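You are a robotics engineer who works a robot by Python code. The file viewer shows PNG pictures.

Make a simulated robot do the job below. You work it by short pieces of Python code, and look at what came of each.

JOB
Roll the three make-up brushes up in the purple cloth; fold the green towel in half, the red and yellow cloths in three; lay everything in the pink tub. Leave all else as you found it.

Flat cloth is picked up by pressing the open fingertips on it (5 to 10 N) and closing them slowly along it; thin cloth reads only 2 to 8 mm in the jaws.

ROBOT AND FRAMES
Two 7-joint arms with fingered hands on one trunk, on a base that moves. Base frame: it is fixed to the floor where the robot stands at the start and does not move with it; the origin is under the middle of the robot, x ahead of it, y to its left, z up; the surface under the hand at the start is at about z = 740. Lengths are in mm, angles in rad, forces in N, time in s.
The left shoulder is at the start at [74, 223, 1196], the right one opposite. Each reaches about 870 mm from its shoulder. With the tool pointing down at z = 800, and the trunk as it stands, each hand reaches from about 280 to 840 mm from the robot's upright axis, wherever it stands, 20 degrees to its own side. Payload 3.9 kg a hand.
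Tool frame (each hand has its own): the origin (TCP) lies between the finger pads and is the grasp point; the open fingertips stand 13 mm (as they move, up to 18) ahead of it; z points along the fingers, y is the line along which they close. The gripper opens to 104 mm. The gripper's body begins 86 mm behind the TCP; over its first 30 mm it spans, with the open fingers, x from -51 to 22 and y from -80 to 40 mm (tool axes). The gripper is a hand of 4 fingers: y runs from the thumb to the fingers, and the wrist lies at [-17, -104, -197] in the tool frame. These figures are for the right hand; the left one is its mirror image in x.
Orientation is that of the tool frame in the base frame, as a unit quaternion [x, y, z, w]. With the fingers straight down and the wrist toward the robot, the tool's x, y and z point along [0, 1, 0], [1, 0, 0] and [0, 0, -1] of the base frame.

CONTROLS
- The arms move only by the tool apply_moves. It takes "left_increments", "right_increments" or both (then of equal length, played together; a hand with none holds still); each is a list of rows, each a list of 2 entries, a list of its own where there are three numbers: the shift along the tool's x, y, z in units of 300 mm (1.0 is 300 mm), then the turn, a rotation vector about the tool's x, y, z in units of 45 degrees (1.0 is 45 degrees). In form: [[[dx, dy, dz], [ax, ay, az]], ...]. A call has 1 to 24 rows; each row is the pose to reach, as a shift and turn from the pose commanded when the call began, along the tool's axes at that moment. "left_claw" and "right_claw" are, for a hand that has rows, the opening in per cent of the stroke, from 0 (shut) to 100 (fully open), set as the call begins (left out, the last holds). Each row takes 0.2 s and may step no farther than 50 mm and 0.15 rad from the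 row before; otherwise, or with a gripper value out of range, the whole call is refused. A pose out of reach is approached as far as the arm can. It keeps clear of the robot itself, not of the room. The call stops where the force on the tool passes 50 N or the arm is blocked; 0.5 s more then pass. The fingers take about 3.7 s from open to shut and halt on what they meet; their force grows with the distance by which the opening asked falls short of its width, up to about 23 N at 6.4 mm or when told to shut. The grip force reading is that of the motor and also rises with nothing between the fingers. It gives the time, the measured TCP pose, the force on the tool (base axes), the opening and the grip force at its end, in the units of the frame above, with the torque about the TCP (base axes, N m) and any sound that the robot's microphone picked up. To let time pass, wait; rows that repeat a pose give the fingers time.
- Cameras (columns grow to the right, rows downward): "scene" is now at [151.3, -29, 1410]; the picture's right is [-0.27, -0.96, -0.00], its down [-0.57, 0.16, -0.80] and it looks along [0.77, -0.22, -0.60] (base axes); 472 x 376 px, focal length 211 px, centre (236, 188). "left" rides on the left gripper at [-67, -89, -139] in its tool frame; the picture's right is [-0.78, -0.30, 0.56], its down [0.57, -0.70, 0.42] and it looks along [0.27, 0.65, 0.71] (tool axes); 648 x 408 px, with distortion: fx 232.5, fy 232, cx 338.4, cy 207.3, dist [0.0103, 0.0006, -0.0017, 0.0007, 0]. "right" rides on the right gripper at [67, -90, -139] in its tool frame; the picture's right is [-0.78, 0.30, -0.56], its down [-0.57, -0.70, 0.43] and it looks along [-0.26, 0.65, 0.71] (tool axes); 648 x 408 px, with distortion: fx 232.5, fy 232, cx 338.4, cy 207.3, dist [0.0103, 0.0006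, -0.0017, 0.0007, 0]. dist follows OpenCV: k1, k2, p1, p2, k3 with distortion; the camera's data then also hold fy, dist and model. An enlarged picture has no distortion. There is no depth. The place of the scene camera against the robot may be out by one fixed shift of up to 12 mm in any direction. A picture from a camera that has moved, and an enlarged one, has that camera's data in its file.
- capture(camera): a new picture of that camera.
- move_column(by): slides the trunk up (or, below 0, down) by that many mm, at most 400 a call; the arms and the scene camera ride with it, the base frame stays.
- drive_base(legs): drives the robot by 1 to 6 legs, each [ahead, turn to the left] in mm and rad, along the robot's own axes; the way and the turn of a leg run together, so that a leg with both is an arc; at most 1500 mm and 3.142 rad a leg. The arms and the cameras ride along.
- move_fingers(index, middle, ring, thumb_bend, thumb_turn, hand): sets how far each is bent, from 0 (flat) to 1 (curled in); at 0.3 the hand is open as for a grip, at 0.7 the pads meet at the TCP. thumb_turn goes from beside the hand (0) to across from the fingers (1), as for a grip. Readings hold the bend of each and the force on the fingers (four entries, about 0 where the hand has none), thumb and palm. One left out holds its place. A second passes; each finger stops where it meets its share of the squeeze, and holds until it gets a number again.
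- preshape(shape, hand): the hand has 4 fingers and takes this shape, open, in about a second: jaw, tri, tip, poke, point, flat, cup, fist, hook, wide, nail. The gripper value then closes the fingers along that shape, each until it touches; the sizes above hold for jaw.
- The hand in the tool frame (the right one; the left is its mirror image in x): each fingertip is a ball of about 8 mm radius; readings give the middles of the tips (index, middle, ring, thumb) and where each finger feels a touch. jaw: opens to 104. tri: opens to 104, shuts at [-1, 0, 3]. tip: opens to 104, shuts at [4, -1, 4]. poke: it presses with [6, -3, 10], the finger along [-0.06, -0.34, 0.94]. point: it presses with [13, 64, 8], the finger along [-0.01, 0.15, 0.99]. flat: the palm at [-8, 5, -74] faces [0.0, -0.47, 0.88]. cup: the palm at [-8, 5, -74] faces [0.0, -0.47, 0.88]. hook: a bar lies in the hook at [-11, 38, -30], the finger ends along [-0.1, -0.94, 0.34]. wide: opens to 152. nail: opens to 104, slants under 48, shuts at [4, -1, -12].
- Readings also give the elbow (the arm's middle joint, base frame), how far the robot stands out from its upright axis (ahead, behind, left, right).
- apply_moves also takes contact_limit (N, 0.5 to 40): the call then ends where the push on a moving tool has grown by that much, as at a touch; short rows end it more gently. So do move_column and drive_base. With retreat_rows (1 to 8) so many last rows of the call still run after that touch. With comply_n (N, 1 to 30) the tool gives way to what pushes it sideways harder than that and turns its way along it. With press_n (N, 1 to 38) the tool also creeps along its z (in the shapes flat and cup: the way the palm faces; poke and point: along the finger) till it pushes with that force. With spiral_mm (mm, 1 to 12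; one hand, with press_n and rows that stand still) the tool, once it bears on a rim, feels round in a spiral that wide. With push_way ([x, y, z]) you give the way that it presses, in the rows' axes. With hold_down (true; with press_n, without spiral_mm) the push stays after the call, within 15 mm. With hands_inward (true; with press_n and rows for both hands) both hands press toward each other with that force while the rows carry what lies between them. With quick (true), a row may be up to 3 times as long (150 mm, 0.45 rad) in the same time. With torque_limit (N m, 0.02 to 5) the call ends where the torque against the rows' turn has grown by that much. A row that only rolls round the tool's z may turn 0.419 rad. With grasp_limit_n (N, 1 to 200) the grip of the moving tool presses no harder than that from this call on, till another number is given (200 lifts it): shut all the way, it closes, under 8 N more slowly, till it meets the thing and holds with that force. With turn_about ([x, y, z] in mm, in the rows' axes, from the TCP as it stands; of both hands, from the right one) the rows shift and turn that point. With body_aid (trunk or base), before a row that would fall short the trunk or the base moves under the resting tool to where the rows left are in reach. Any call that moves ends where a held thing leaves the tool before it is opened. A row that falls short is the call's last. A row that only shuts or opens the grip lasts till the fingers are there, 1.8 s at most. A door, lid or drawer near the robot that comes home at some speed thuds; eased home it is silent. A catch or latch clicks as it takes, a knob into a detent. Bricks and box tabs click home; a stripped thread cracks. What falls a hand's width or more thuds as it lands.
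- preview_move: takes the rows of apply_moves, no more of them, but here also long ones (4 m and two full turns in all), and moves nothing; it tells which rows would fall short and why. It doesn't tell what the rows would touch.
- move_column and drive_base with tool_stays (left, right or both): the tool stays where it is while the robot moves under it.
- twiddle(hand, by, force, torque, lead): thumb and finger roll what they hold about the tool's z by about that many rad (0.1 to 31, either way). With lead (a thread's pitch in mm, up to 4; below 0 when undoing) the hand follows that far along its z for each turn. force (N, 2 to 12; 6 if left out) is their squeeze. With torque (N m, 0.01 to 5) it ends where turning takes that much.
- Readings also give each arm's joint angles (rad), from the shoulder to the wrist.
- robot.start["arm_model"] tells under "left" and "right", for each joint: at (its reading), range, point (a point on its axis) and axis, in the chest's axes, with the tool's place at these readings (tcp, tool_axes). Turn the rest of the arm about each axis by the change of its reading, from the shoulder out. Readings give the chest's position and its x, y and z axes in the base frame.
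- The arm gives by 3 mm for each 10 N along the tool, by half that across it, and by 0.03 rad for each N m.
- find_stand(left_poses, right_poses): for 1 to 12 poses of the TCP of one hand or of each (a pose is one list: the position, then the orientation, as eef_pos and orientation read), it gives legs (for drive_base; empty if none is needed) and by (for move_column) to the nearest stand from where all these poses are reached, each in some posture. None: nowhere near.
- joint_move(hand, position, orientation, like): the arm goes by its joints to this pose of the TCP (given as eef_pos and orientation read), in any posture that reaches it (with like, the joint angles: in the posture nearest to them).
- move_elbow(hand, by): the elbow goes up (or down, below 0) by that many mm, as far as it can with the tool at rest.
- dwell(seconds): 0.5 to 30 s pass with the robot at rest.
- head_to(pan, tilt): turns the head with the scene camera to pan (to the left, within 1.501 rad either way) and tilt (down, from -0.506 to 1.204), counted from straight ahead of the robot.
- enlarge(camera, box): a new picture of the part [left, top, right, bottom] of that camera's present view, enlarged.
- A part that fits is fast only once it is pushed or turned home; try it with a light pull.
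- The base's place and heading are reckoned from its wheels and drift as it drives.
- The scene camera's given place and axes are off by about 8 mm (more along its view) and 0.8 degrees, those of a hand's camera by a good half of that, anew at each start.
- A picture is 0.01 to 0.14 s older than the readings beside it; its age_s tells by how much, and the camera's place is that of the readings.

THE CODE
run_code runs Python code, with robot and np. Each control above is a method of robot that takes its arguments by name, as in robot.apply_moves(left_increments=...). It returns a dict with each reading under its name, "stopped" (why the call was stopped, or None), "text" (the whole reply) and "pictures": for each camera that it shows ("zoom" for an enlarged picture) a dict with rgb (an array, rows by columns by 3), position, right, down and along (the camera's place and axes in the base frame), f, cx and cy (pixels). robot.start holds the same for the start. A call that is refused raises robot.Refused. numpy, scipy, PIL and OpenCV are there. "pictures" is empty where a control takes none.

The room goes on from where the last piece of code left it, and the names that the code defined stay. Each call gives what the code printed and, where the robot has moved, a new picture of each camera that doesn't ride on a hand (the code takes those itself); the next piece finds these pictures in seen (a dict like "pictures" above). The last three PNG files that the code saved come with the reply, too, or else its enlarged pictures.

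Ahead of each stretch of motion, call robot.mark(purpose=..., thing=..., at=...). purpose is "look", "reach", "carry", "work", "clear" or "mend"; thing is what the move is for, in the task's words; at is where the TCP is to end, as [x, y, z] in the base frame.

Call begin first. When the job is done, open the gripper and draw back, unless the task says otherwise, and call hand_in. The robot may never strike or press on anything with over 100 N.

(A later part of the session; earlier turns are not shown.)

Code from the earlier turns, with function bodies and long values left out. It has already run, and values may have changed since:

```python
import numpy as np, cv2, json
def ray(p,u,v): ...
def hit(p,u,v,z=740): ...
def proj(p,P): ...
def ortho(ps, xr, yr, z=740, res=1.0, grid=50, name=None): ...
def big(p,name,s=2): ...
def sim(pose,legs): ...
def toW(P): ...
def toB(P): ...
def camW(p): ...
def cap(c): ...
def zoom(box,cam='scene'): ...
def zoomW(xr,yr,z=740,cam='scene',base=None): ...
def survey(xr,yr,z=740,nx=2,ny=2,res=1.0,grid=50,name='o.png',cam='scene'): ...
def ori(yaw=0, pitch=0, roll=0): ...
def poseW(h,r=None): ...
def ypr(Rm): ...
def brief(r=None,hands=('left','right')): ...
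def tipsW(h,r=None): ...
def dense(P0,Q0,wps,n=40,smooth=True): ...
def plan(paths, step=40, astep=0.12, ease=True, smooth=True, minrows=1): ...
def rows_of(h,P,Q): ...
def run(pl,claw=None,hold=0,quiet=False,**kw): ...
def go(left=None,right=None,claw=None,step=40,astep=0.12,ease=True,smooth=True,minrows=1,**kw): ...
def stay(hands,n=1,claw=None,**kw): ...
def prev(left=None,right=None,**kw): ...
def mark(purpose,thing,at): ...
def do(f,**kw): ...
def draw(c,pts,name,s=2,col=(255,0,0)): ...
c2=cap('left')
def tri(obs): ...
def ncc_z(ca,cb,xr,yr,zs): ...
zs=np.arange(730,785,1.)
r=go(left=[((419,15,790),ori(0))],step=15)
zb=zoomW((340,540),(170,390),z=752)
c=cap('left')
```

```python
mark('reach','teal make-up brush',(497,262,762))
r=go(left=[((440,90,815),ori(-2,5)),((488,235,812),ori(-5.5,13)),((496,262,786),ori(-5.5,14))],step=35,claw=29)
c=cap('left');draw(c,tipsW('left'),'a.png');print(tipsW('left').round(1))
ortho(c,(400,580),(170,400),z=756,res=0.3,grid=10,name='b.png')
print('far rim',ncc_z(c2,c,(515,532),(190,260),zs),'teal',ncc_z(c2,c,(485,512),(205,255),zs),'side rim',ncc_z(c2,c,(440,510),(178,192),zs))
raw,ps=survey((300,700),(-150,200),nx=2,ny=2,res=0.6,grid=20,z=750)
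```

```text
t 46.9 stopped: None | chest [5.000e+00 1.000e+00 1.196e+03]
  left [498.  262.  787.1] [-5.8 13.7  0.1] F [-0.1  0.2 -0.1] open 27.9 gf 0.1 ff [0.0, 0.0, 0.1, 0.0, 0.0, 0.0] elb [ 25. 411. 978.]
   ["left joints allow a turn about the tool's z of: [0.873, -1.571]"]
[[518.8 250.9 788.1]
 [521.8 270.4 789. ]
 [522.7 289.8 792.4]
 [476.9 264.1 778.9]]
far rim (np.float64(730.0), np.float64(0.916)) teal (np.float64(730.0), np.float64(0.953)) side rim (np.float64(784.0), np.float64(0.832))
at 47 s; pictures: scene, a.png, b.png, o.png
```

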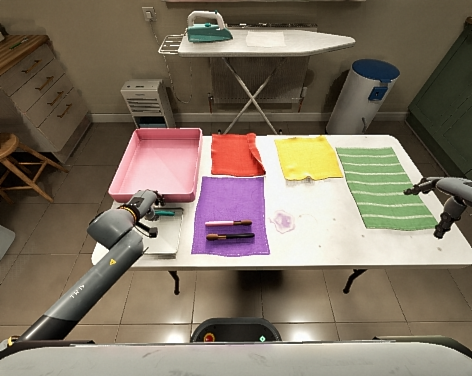

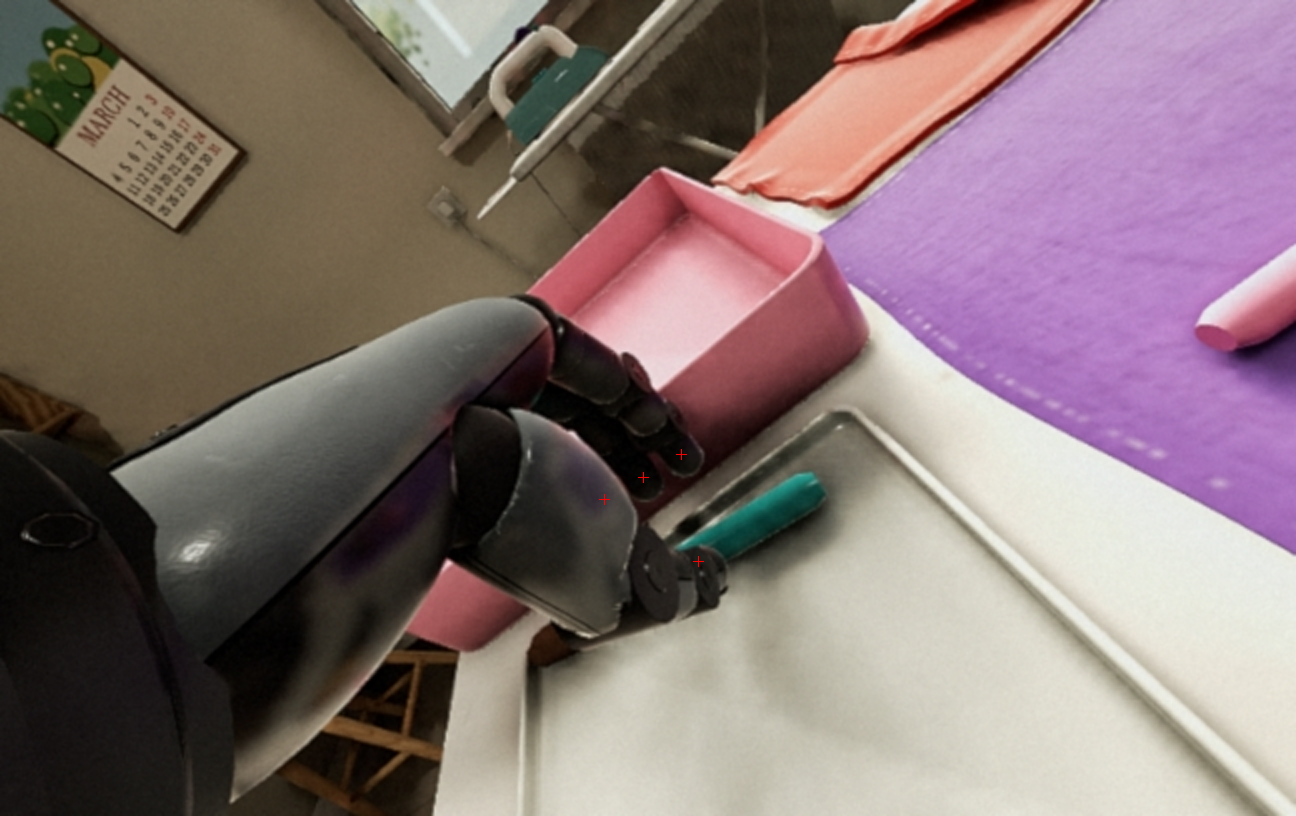

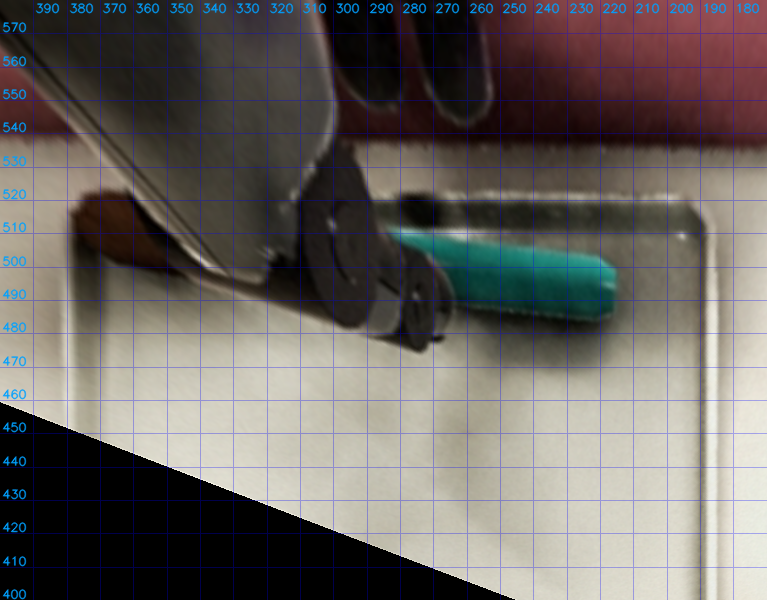

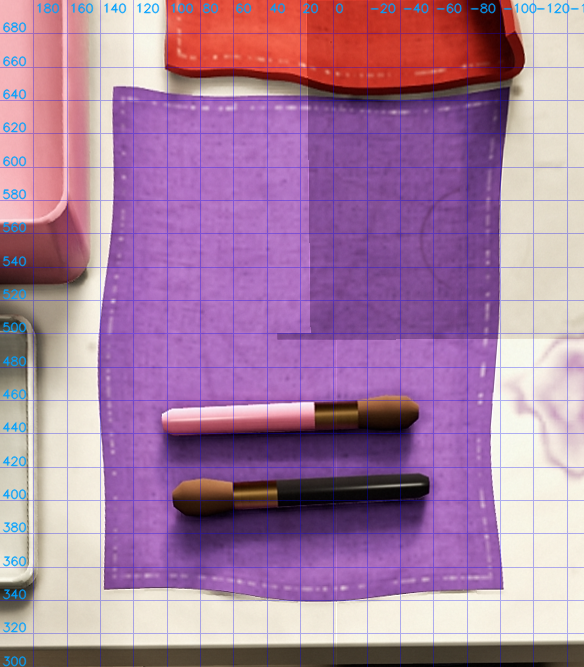

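```python
r=go(left=[((493.5,262,774),ori(-5.5,13)),((493.5,262,757),ori(-5.5,13))],step=6,ease=False,contact_limit=2.5)
print(tipsW('left').round(1)); print([k for k in r if 'touch' in k],[r[k] for k in r if 'touch' in k])
c=cap('left');draw(c,tipsW('left'),'a.png')
```

```text
t 48.8 stopped: stopped in row 6 (left hand): the force on the tool changed by as much as was asked; the commanded pose now lies on the row's line, as far along as the tool got | chest [5.000e+00 1.000e+00 1.196e+03]
  left [493.4 261.7 762.2] [-5.8 13.2  0.1] F [-0.   0.3  0.3] open 29.4 gf 0.0 ff [0.0, 0.0, 0.0, 0.0, 0.3, 0.0] elb [ 23. 403. 973.]
   ["left joints allow a turn about the tool's z of: [0.873, -1.396]", "stopped in row 6 (left hand): the force on the tool changed by as much as was asked; the commanded pose now lies on the row's line, as far along as the tool got"]
[[514.2 250.7 763. ]
 [517.2 270.2 763.9]
 [518.1 289.6 767.2]
 [472.2 263.9 754.2]]
['left_touch'] [[None, None, None, [-4.3, -27.4, 12.5]]]
at 49 s; pictures: scene, a.png
```

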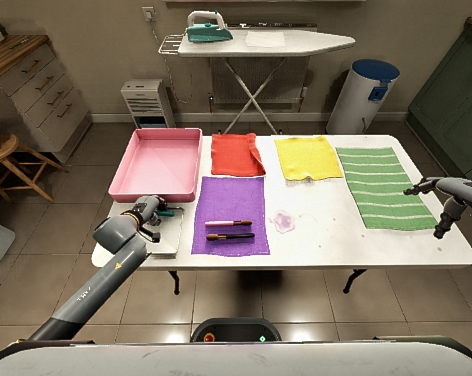

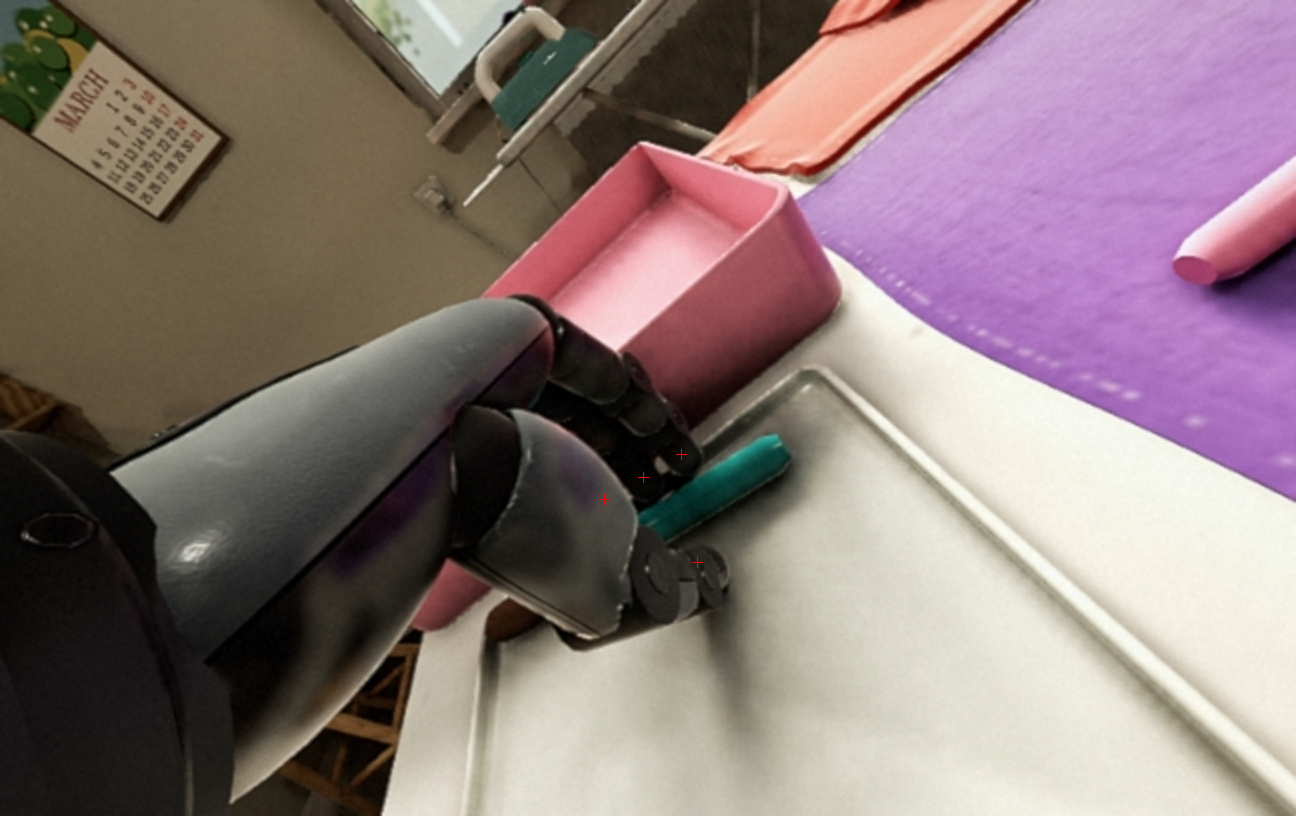

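```python
th=np.array(r['left_fingertips'][3]); Q=ori(-5.5,3); T=tipsW('left')[3]+[-2.5,0,0.3]
r=go(left=[(T-Q.apply(th),Q)],astep=0.035,ease=False,contact_limit=2.0)
print(tipsW('left').round(1),r['left_touch'])
r=stay(['left'],6,claw=0,grasp_limit_n=8)
print(tipsW('left').round(1),r['left_touch'])
c=cap('left');draw(c,tipsW('left'),'a.png')
```

```text
t 50.4 stopped: None | chest [5.000e+00 1.000e+00 1.196e+03]
  left [491.8 261.9 759.2] [-5.5  3.   0.1] F [-0.3 -0.   0.2] open 29.6 gf 0.2 ff [0.0, 0.1, 0.1, 0.0, 0.0, 0.0] elb [ 58. 421. 984.]
   ["left joints allow a turn about the tool's z of: [4.014, -2.094]"]
Traceback (most recent call last):
  File "code20", line 4, in <module>
    print(tipsW('left').round(1),r['left_touch'])
                                 ~^^^^^^^^^^^^^^
KeyError: 'left_touch'
at 50 s; pictures: scene
```

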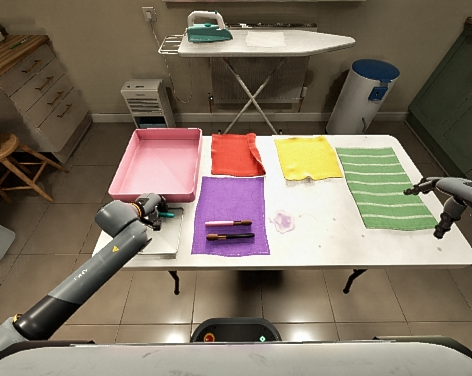

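```python
r=stay(['left'],6,claw=0,grasp_limit_n=8)
print(tipsW('left').round(1),r.get('left_touch'))
c=cap('left');draw(c,tipsW('left'),'a.png')
```

```text
t 52.6 stopped: None | chest [4.000e+00 1.000e+00 1.196e+03]
  left [491.5 261.5 760.1] [-5.5  3.   0.2] F [-0.   0.1  2.5] open 12.7 gf 5.0 ff [3.0, 0.4, 1.0, 0.0, 3.8, 0.1] elb [ 59. 422. 984.]
   ["left joints allow a turn about the tool's z of: [4.014, -2.094]"]
[[500.3 252.4 757.2]
 [504.7 271.1 757.8]
 [505.5 291.1 760.3]
 [474.9 263.6 756.1]] [[-7.4, 4.8, 6.0], [11.1, 6.0, 7.2], [31.5, 5.9, 2.8], [0.5, -11.8, 6.5]]
at 53 s; pictures: scene, a.png
```

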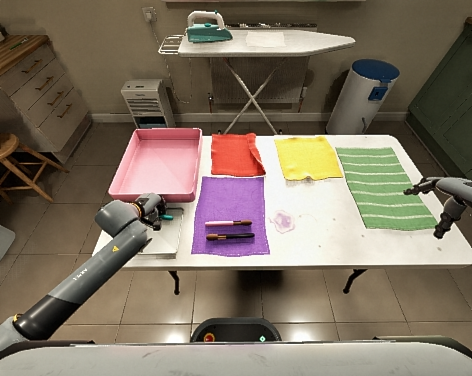

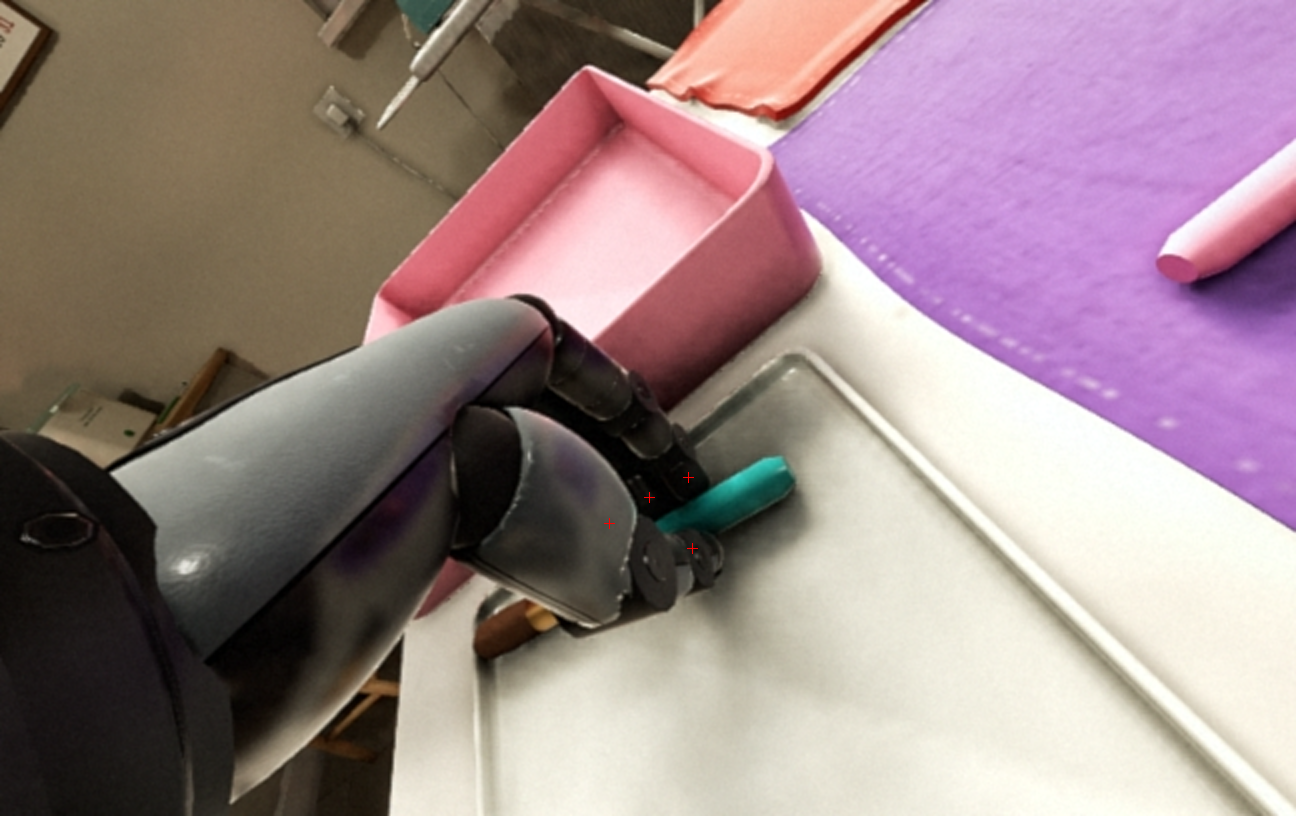

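```python
mark('carry','teal make-up brush',(494,-4,754))
r=go(left=[((489,259,792),ori(-5,2))],step=8)
print(r['left_fingertips'],r.get('left_touch'))
c=cap('left');draw(c,tipsW('left'),'a.png')
```

```text
t 53.8 stopped: stopped in row 5 (left hand): the held thing left the tool; the commanded pose is now the measured one | chest [5.000e+00 1.000e+00 1.196e+03]
  left [489.9 259.8 783.6] [-5.   2.5  0.1] F [-0.1  0.1  0.2] open 2.3 gf 0.0 ff [0.0, 0.0, 0.1, 0.0, 0.1, 0.0] elb [ 61. 428. 989.]
   ["left joints allow a turn about the tool's z of: [4.014, -1.92]", 'stopped in row 5 (left hand): the held thing left the tool; the commanded pose is now the measured one']
[[-7.3, 5.1, 4.0], [10.9, 9.3, 4.4], [30.4, 6.1, 0.8], [0.0, -10.9, 2.6]] None
at 54 s; pictures: scene, a.png
```

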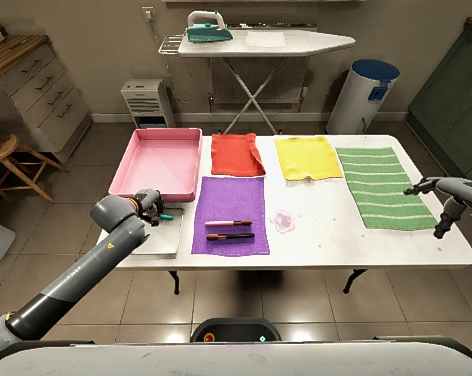

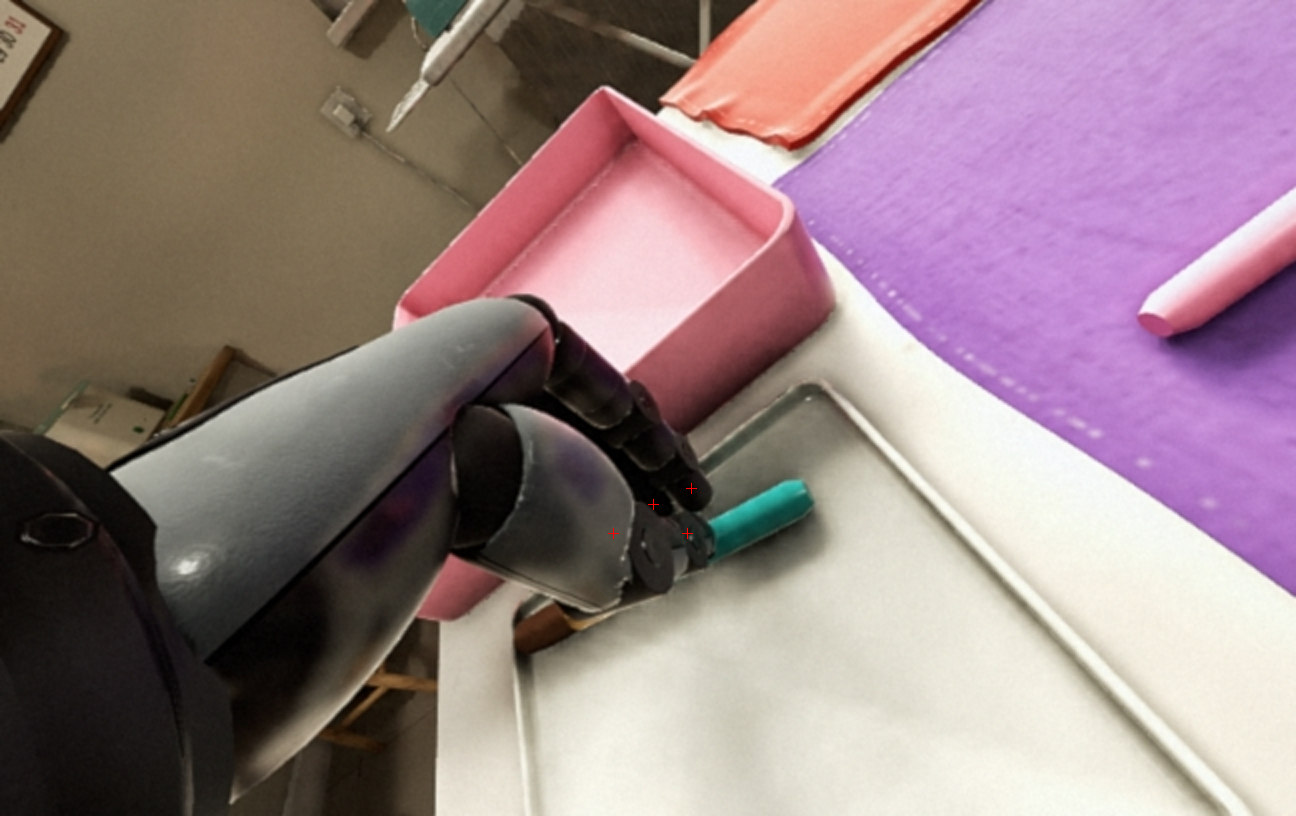

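```python
ortho(c,(400,580),(170,400),z=755,res=0.3,grid=10,name='b.png')
```

```text
at 54 s; pictures: b.png
```

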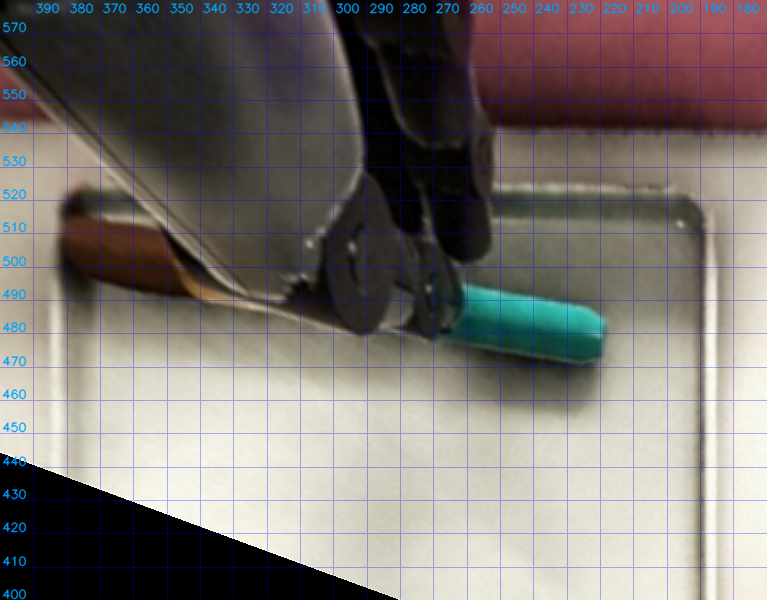

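```python
mark('mend','teal make-up brush',(486,278,757))
r=go(left=[((486,278,780),ori(-9,2))],claw=30,step=7,hold=2)
r=go(left=[((486,278,754),ori(-9,2))],step=6,ease=False,contact_limit=3)
print(tipsW('left').round(1),r.get('left_touch'))
r=stay(['left'],6,claw=0,grasp_limit_n=8,press_n=2)
print(tipsW('left').round(1),r.get('left_touch'),r['left_fingertips'])
c=cap('left');draw(c,tipsW('left'),'a.png')
```

```text
t 55.1 stopped: None | chest [5.000e+00 1.000e+00 1.196e+03]
  left [486.4 278.  780. ] [-8.8  2.1  0.1] F [-0.1  0.1  0.2] open 28.3 gf 0.1 ff [0.0, 0.0, 0.0, 0.0, 0.0, 0.0] elb [  57.  443. 1006.]
   ["left joints allow a turn about the tool's z of: [3.84, -2.094]"]
t 56.9 stopped: stopped in row 5 (left hand): the force on the tool changed by as much as was asked; the commanded pose now lies on the row's line, as far along as the tool got | chest [4.000e+00 1.000e+00 1.196e+03]
  left [485.3 278.1 758. ] [-9.4  2.   0. ] F [-0.   0.1  0.6] open 28.7 gf 0.1 ff [0.0, 0.0, 0.0, 0.1, 0.5, 0.0] elb [ 55. 437. 999.]
   ["left joints allow a turn about the tool's z of: [3.84, -2.269]", "stopped in row 5 (left hand): the force on the tool changed by as much as was asked; the commanded pose now lies on the row's line, as far along as the tool got"]
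[[504.8 265.9 754.5]
 [509.7 285.4 754.6]
 [513.4 305.3 759.1]
 [462.4 281.7 753.7]] [None, None, None, [-4.0, -28.4, 12.3]]
t 59.1 stopped: None | chest [4.000e+00 1.000e+00 1.196e+03]
  left [485.4 277.9 758.4] [-9.4  2.1 -0. ] F [-0.3  0.2  2.4] open 12.1 gf 4.9 ff [3.8, 1.0, 1.0, 0.0, 5.4, 0.0] elb [ 55. 437. 999.]
   ["left joints allow a turn about the tool's z of: [3.84, -2.269]"]
[[497.4 268.3 755. ]
 [500.4 286.6 754.6]
 [502.4 306.8 759. ]
 [469.4 280.4 754.9]] [[-8.7, 7.5, 7.1], [10.9, 7.4, 6.7], [30.5, 7.3, 3.4], [0.2, -11.2, 6.3]] [[-7.5, 13.3, 3.9], [11.0, 13.2, 4.3], [31.3, 12.1, -0.2], [-0.1, -16.3, 2.9]]
at 59 s; pictures: scene, a.png
```

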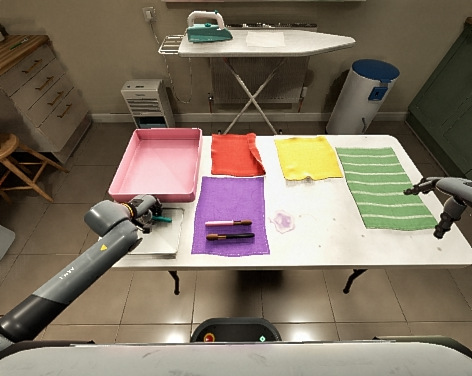

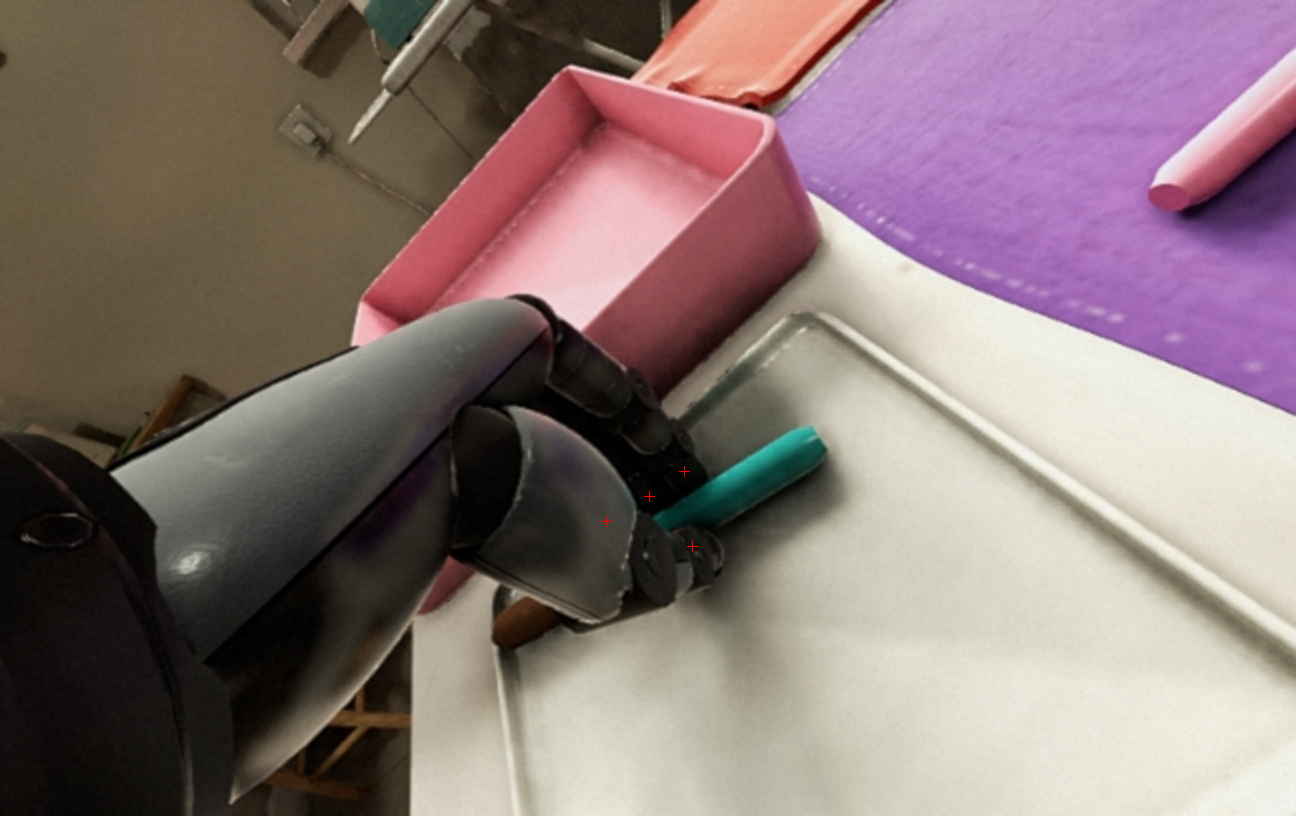

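```python
mark('carry','teal make-up brush',(492,5,754))
r=go(left=[((484,275,785),ori(-8,2))],step=8)
print(r['left_fingertips'],r.get('left_touch'))
if not r['stopped'] and r['left_opening']>9:
    r=go(left=[((480,250,798),ori(-7,2)),((478,170,806),ori(-3,1)),((490,35,798),ori(1)),((492,5,770),ori(1))],step=28)
c=cap('left');draw(c,tipsW('left'),'a.png')
ortho(c,(320,560),(-120,160),z=750,res=0.4,grid=20,name='c.png')
```

```text
t 60.3 stopped: stopped in row 5 (left hand): the held thing left the tool; the commanded pose is now the measured one | chest [5.000e+00 1.000e+00 1.196e+03]
  left [484.7 275.6 782.8] [-7.9  2.1  0. ] F [-0.1 -0.   0.1] open 2.9 gf 0.0 ff [0.1, 0.0, 0.0, 0.0, 0.1, 0.0] elb [  55.  440. 1003.]
   ["left joints allow a turn about the tool's z of: [3.84, -2.094]", 'stopped in row 5 (left hand): the held thing left the tool; the commanded pose is now the measured one']
[[-6.7, 7.1, 3.7], [11.3, 9.6, 4.3], [29.9, 9.5, 0.0], [-0.5, -8.2, 2.0]] None
at 60 s; pictures: scene, a.png, c.png
```

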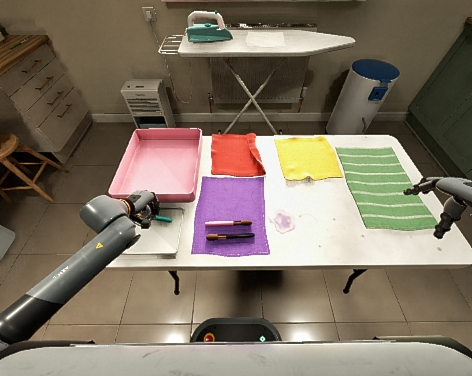

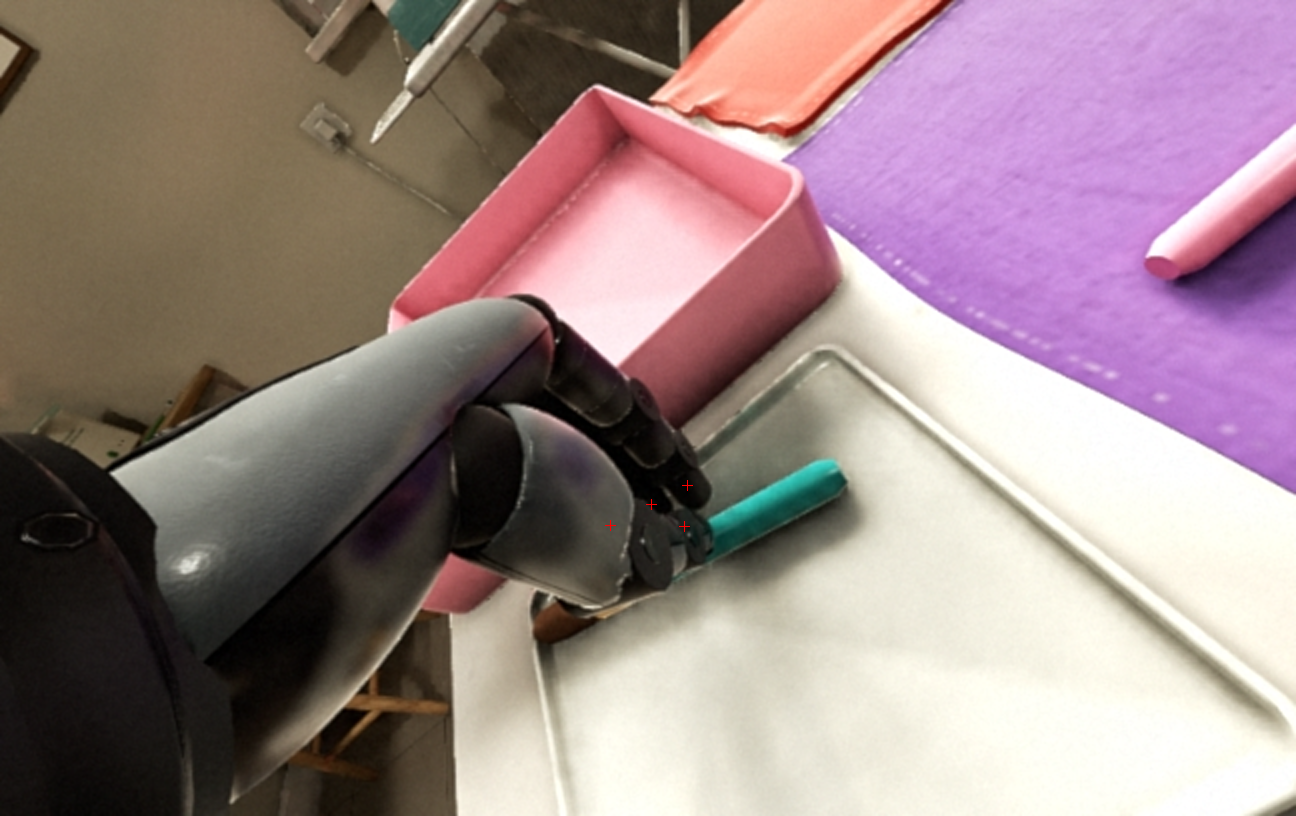

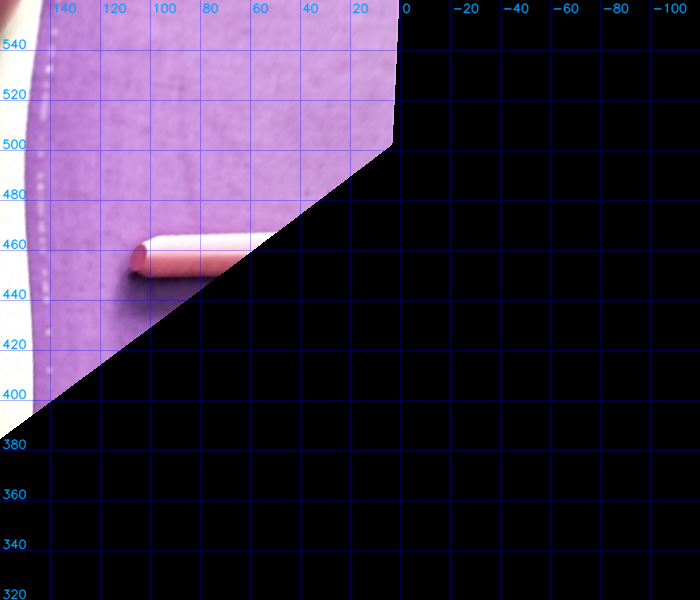

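```python
ortho(c,(400,580),(170,400),z=755,res=0.3,grid=10,name='b.png')
mark('mend','teal make-up brush',(487,290,752))
r=do('preshape',shape='nail',hand='left'); brief(hands=('left',)); print(r['left_fingertips'])
r=go(left=[((487,290,778),ori(-9,0))],claw=27,step=7,hold=5)
print(r['left_fingertips'],tipsW('left').round(1))
c=cap('left');draw(c,tipsW('left'),'a.png')
ortho(c,(400,580),(170,400),z=755,res=0.3,grid=10,name='c.png')
```

```text
t 61.2 stopped: None | chest [5.000e+00 1.000e+00 1.196e+03]
  left [484.7 275.6 782.8] [-7.9  2.1  0. ] F [-0.3 -0.   0.1] open 97.0 gf 0.0 ff [0.0, 0.0, 0.0, 0.0, 0.1, 0.0] elb [  55.  440. 1003.]
[[-11.6, 55.3, 4.2], [11.3, -5.8, -42.9], [30.8, -7.0, -52.2], [-0.5, -57.1, 2.2]]
t 63.4 stopped: None | chest [5.000e+00 1.000e+00 1.196e+03]
  left [487.6 290.1 778.1] [-8.8  0.2 -0.3] F [-0.1 -0.2  0.2] open 28.3 gf 0.1 ff [0.1, 0.0, 0.1, 0.0, 0.0, 0.0] elb [  62.  448. 1012.]
   ["left joints allow a turn about the tool's z of: [3.84, -2.094]"]
[[-8.9, 20.4, -12.3], [10.9, -4.2, -46.1], [29.8, -7.0, -54.0], [-0.6, -21.7, -12.6]] [[506.3 278.3 790.5]
 [485.  301.8 824.1]
 [485.1 321.  831.9]
 [466.  292.9 790.6]]
at 63 s; pictures: scene, b.png, a.png, c.png
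```

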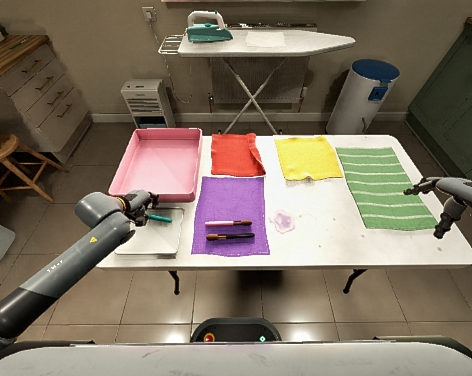

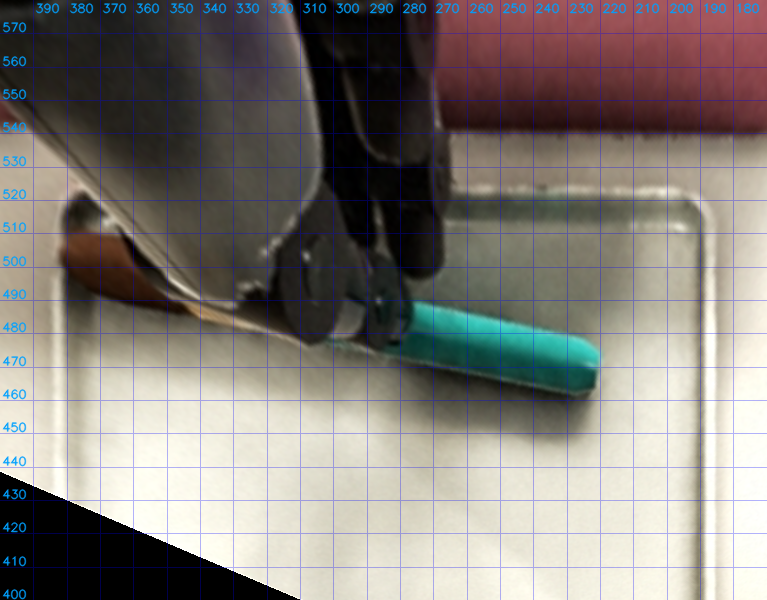

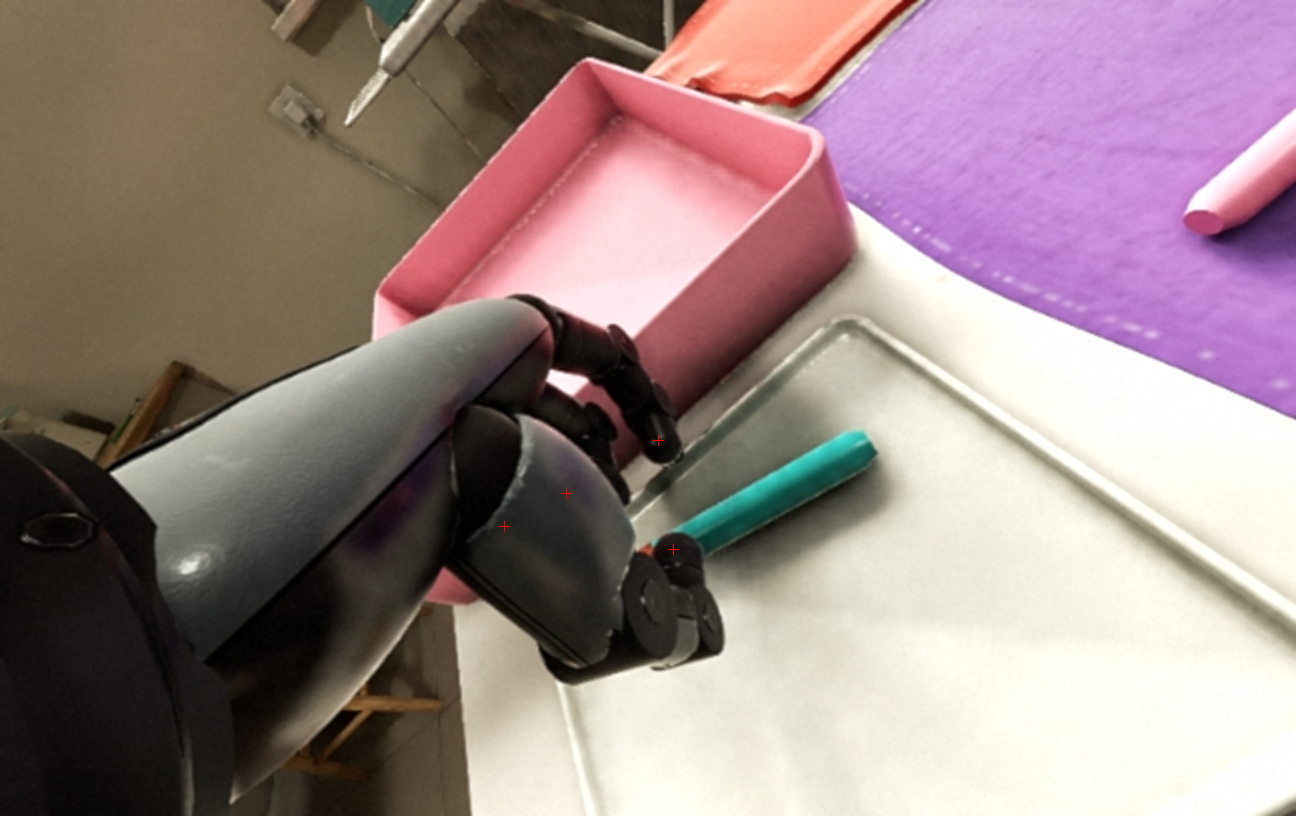

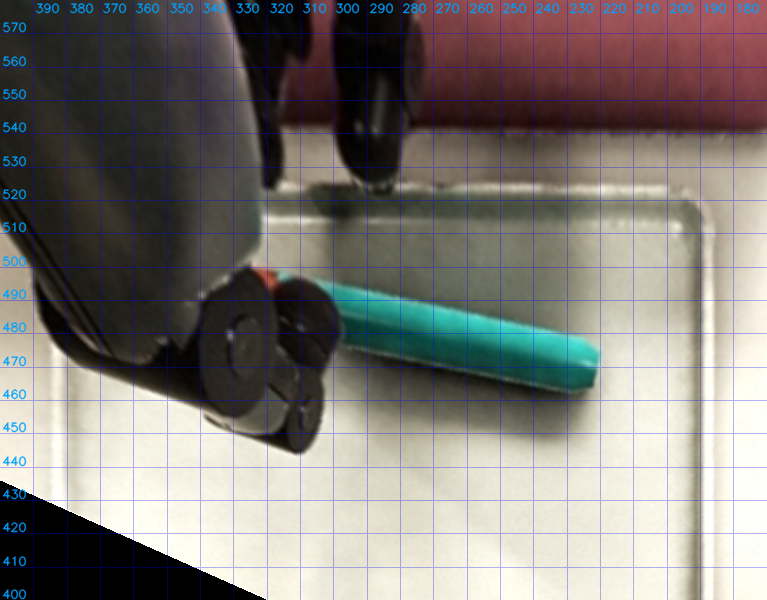

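```python
r=go(left=[((484,296,762),ori(0,0)),((484,296,750),ori(0,0))],step=10)
r=go(left=[((484,296,738),ori(0,0))],step=4,ease=False,contact_limit=2.5)
print(tipsW('left').round(1),r.get('left_touch'))
r=stay(['left'],6,claw=0,grasp_limit_n=6,press_n=3)
print(tipsW('left').round(1),r.get('left_touch'),r['left_fingertips'])
c=cap('left');draw(c,tipsW('left'),'a.png')
```

```text
t 64.6 stopped: None | chest [5.000e+00 1.000e+00 1.196e+03]
  left [483.9 296.1 749.7] [-0.2 -0.   0.5] F [-0.1  0.1  0.5] open 28.5 gf 0.2 ff [0.0, 0.0, 0.1, 0.0, 0.1, 0.0] elb [ 52. 425. 987.]
   ["left joints allow a turn about the tool's z of: [3.84, -2.094]"]
t 66.0 stopped: stopped in row 3 (left hand): the force on the tool changed by as much as was asked; the commanded pose now lies on the row's line, as far along as the tool got | chest [5.000e+00 1.000e+00 1.196e+03]
  left [484.2 295.9 739.6] [-0.2  0.1  0. ] F [0.2 0.  1.1] open 27.3 gf 0.0 ff [1.0, 0.0, 0.0, 0.0, 0.0, 0.0] elb [ 52. 422. 984.]
   ["left joints allow a turn about the tool's z of: [3.84, -2.269]", "stopped in row 3 (left hand): the force on the tool changed by as much as was asked; the commanded pose now lies on the row's line, as far along as the tool got"]
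[[503.3 286.2 751.4]
 [480.  306.8 785.7]
 [477.2 325.7 793.6]
 [462.1 296.2 752.8]] [[-10.5, 17.6, -5.9], None, None, None]
t 68.6 stopped: None | chest [4.000e+00 1.000e+00 1.196e+03]
  left [483.7 295.7 738.7] [-0.2  0.1  0. ] F [-0.7  0.9  4.3] open 13.6 gf 5.8 ff [5.9, 0.0, 0.1, 0.1, 7.9, 0.0] elb [ 51. 422. 984.]
   ["left joints allow a turn about the tool's z of: [3.84, -2.269]"]
[[495.5 287.5 750.9]
 [481.8 305.9 795.1]
 [478.7 325.7 802.7]
 [467.3 295.3 752.9]] [[-6.9, 7.8, -12.9], None, None, [-2.9, -10.5, -10.1]] [[-8.2, 11.9, -12.2], [10.2, -1.8, -56.4], [30.0, -4.9, -64.0], [-0.5, -16.3, -14.2]]
at 69 s; pictures: scene, a.png
```

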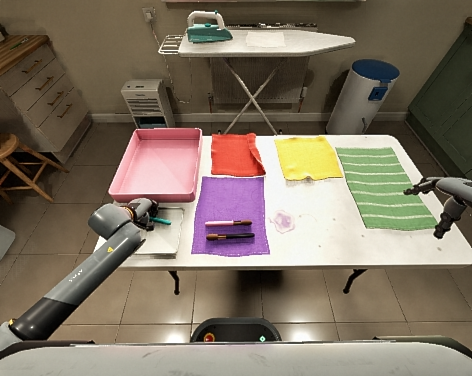

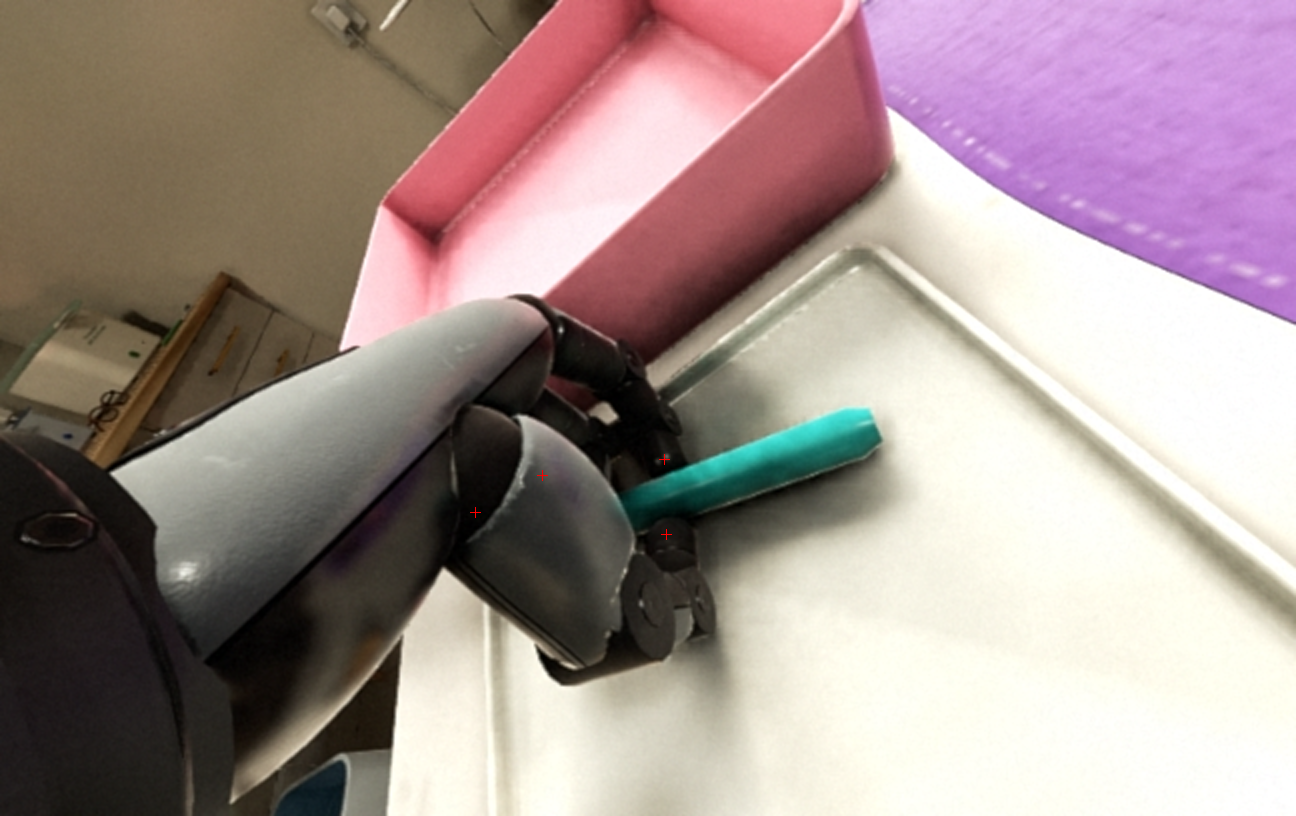

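```python
mark('carry','teal make-up brush',(495,20,737))
r=go(left=[((483,294,775),ori(0,0))],step=8)
print(r['left_fingertips'],r.get('left_touch'))
c=cap('left');draw(c,tipsW('left'),'a.png')
ortho(c,(400,580),(170,400),z=788,res=0.3,grid=10,name='c.png')
```

```text
t 70.3 stopped: None | chest [5.000e+00 1.000e+00 1.196e+03]
  left [483.2 294.3 773.9] [ 0.2 -0.5 -0. ] F [-0.   0.1  0. ] open 13.0 gf 5.8 ff [4.1, 0.0, 0.1, 0.0, 4.4, 0.0] elb [ 53. 431. 993.]
   ["left joints allow a turn about the tool's z of: [4.014, -1.92]"]
[[-8.2, 11.9, -12.2], [10.2, -1.8, -56.4], [30.0, -4.9, -64.0], [-0.3, -17.0, -13.7]] [[-6.7, 7.6, -13.5], None, None, [-1.8, -12.0, -11.4]]
at 70 s; pictures: scene, a.png, c.png
```

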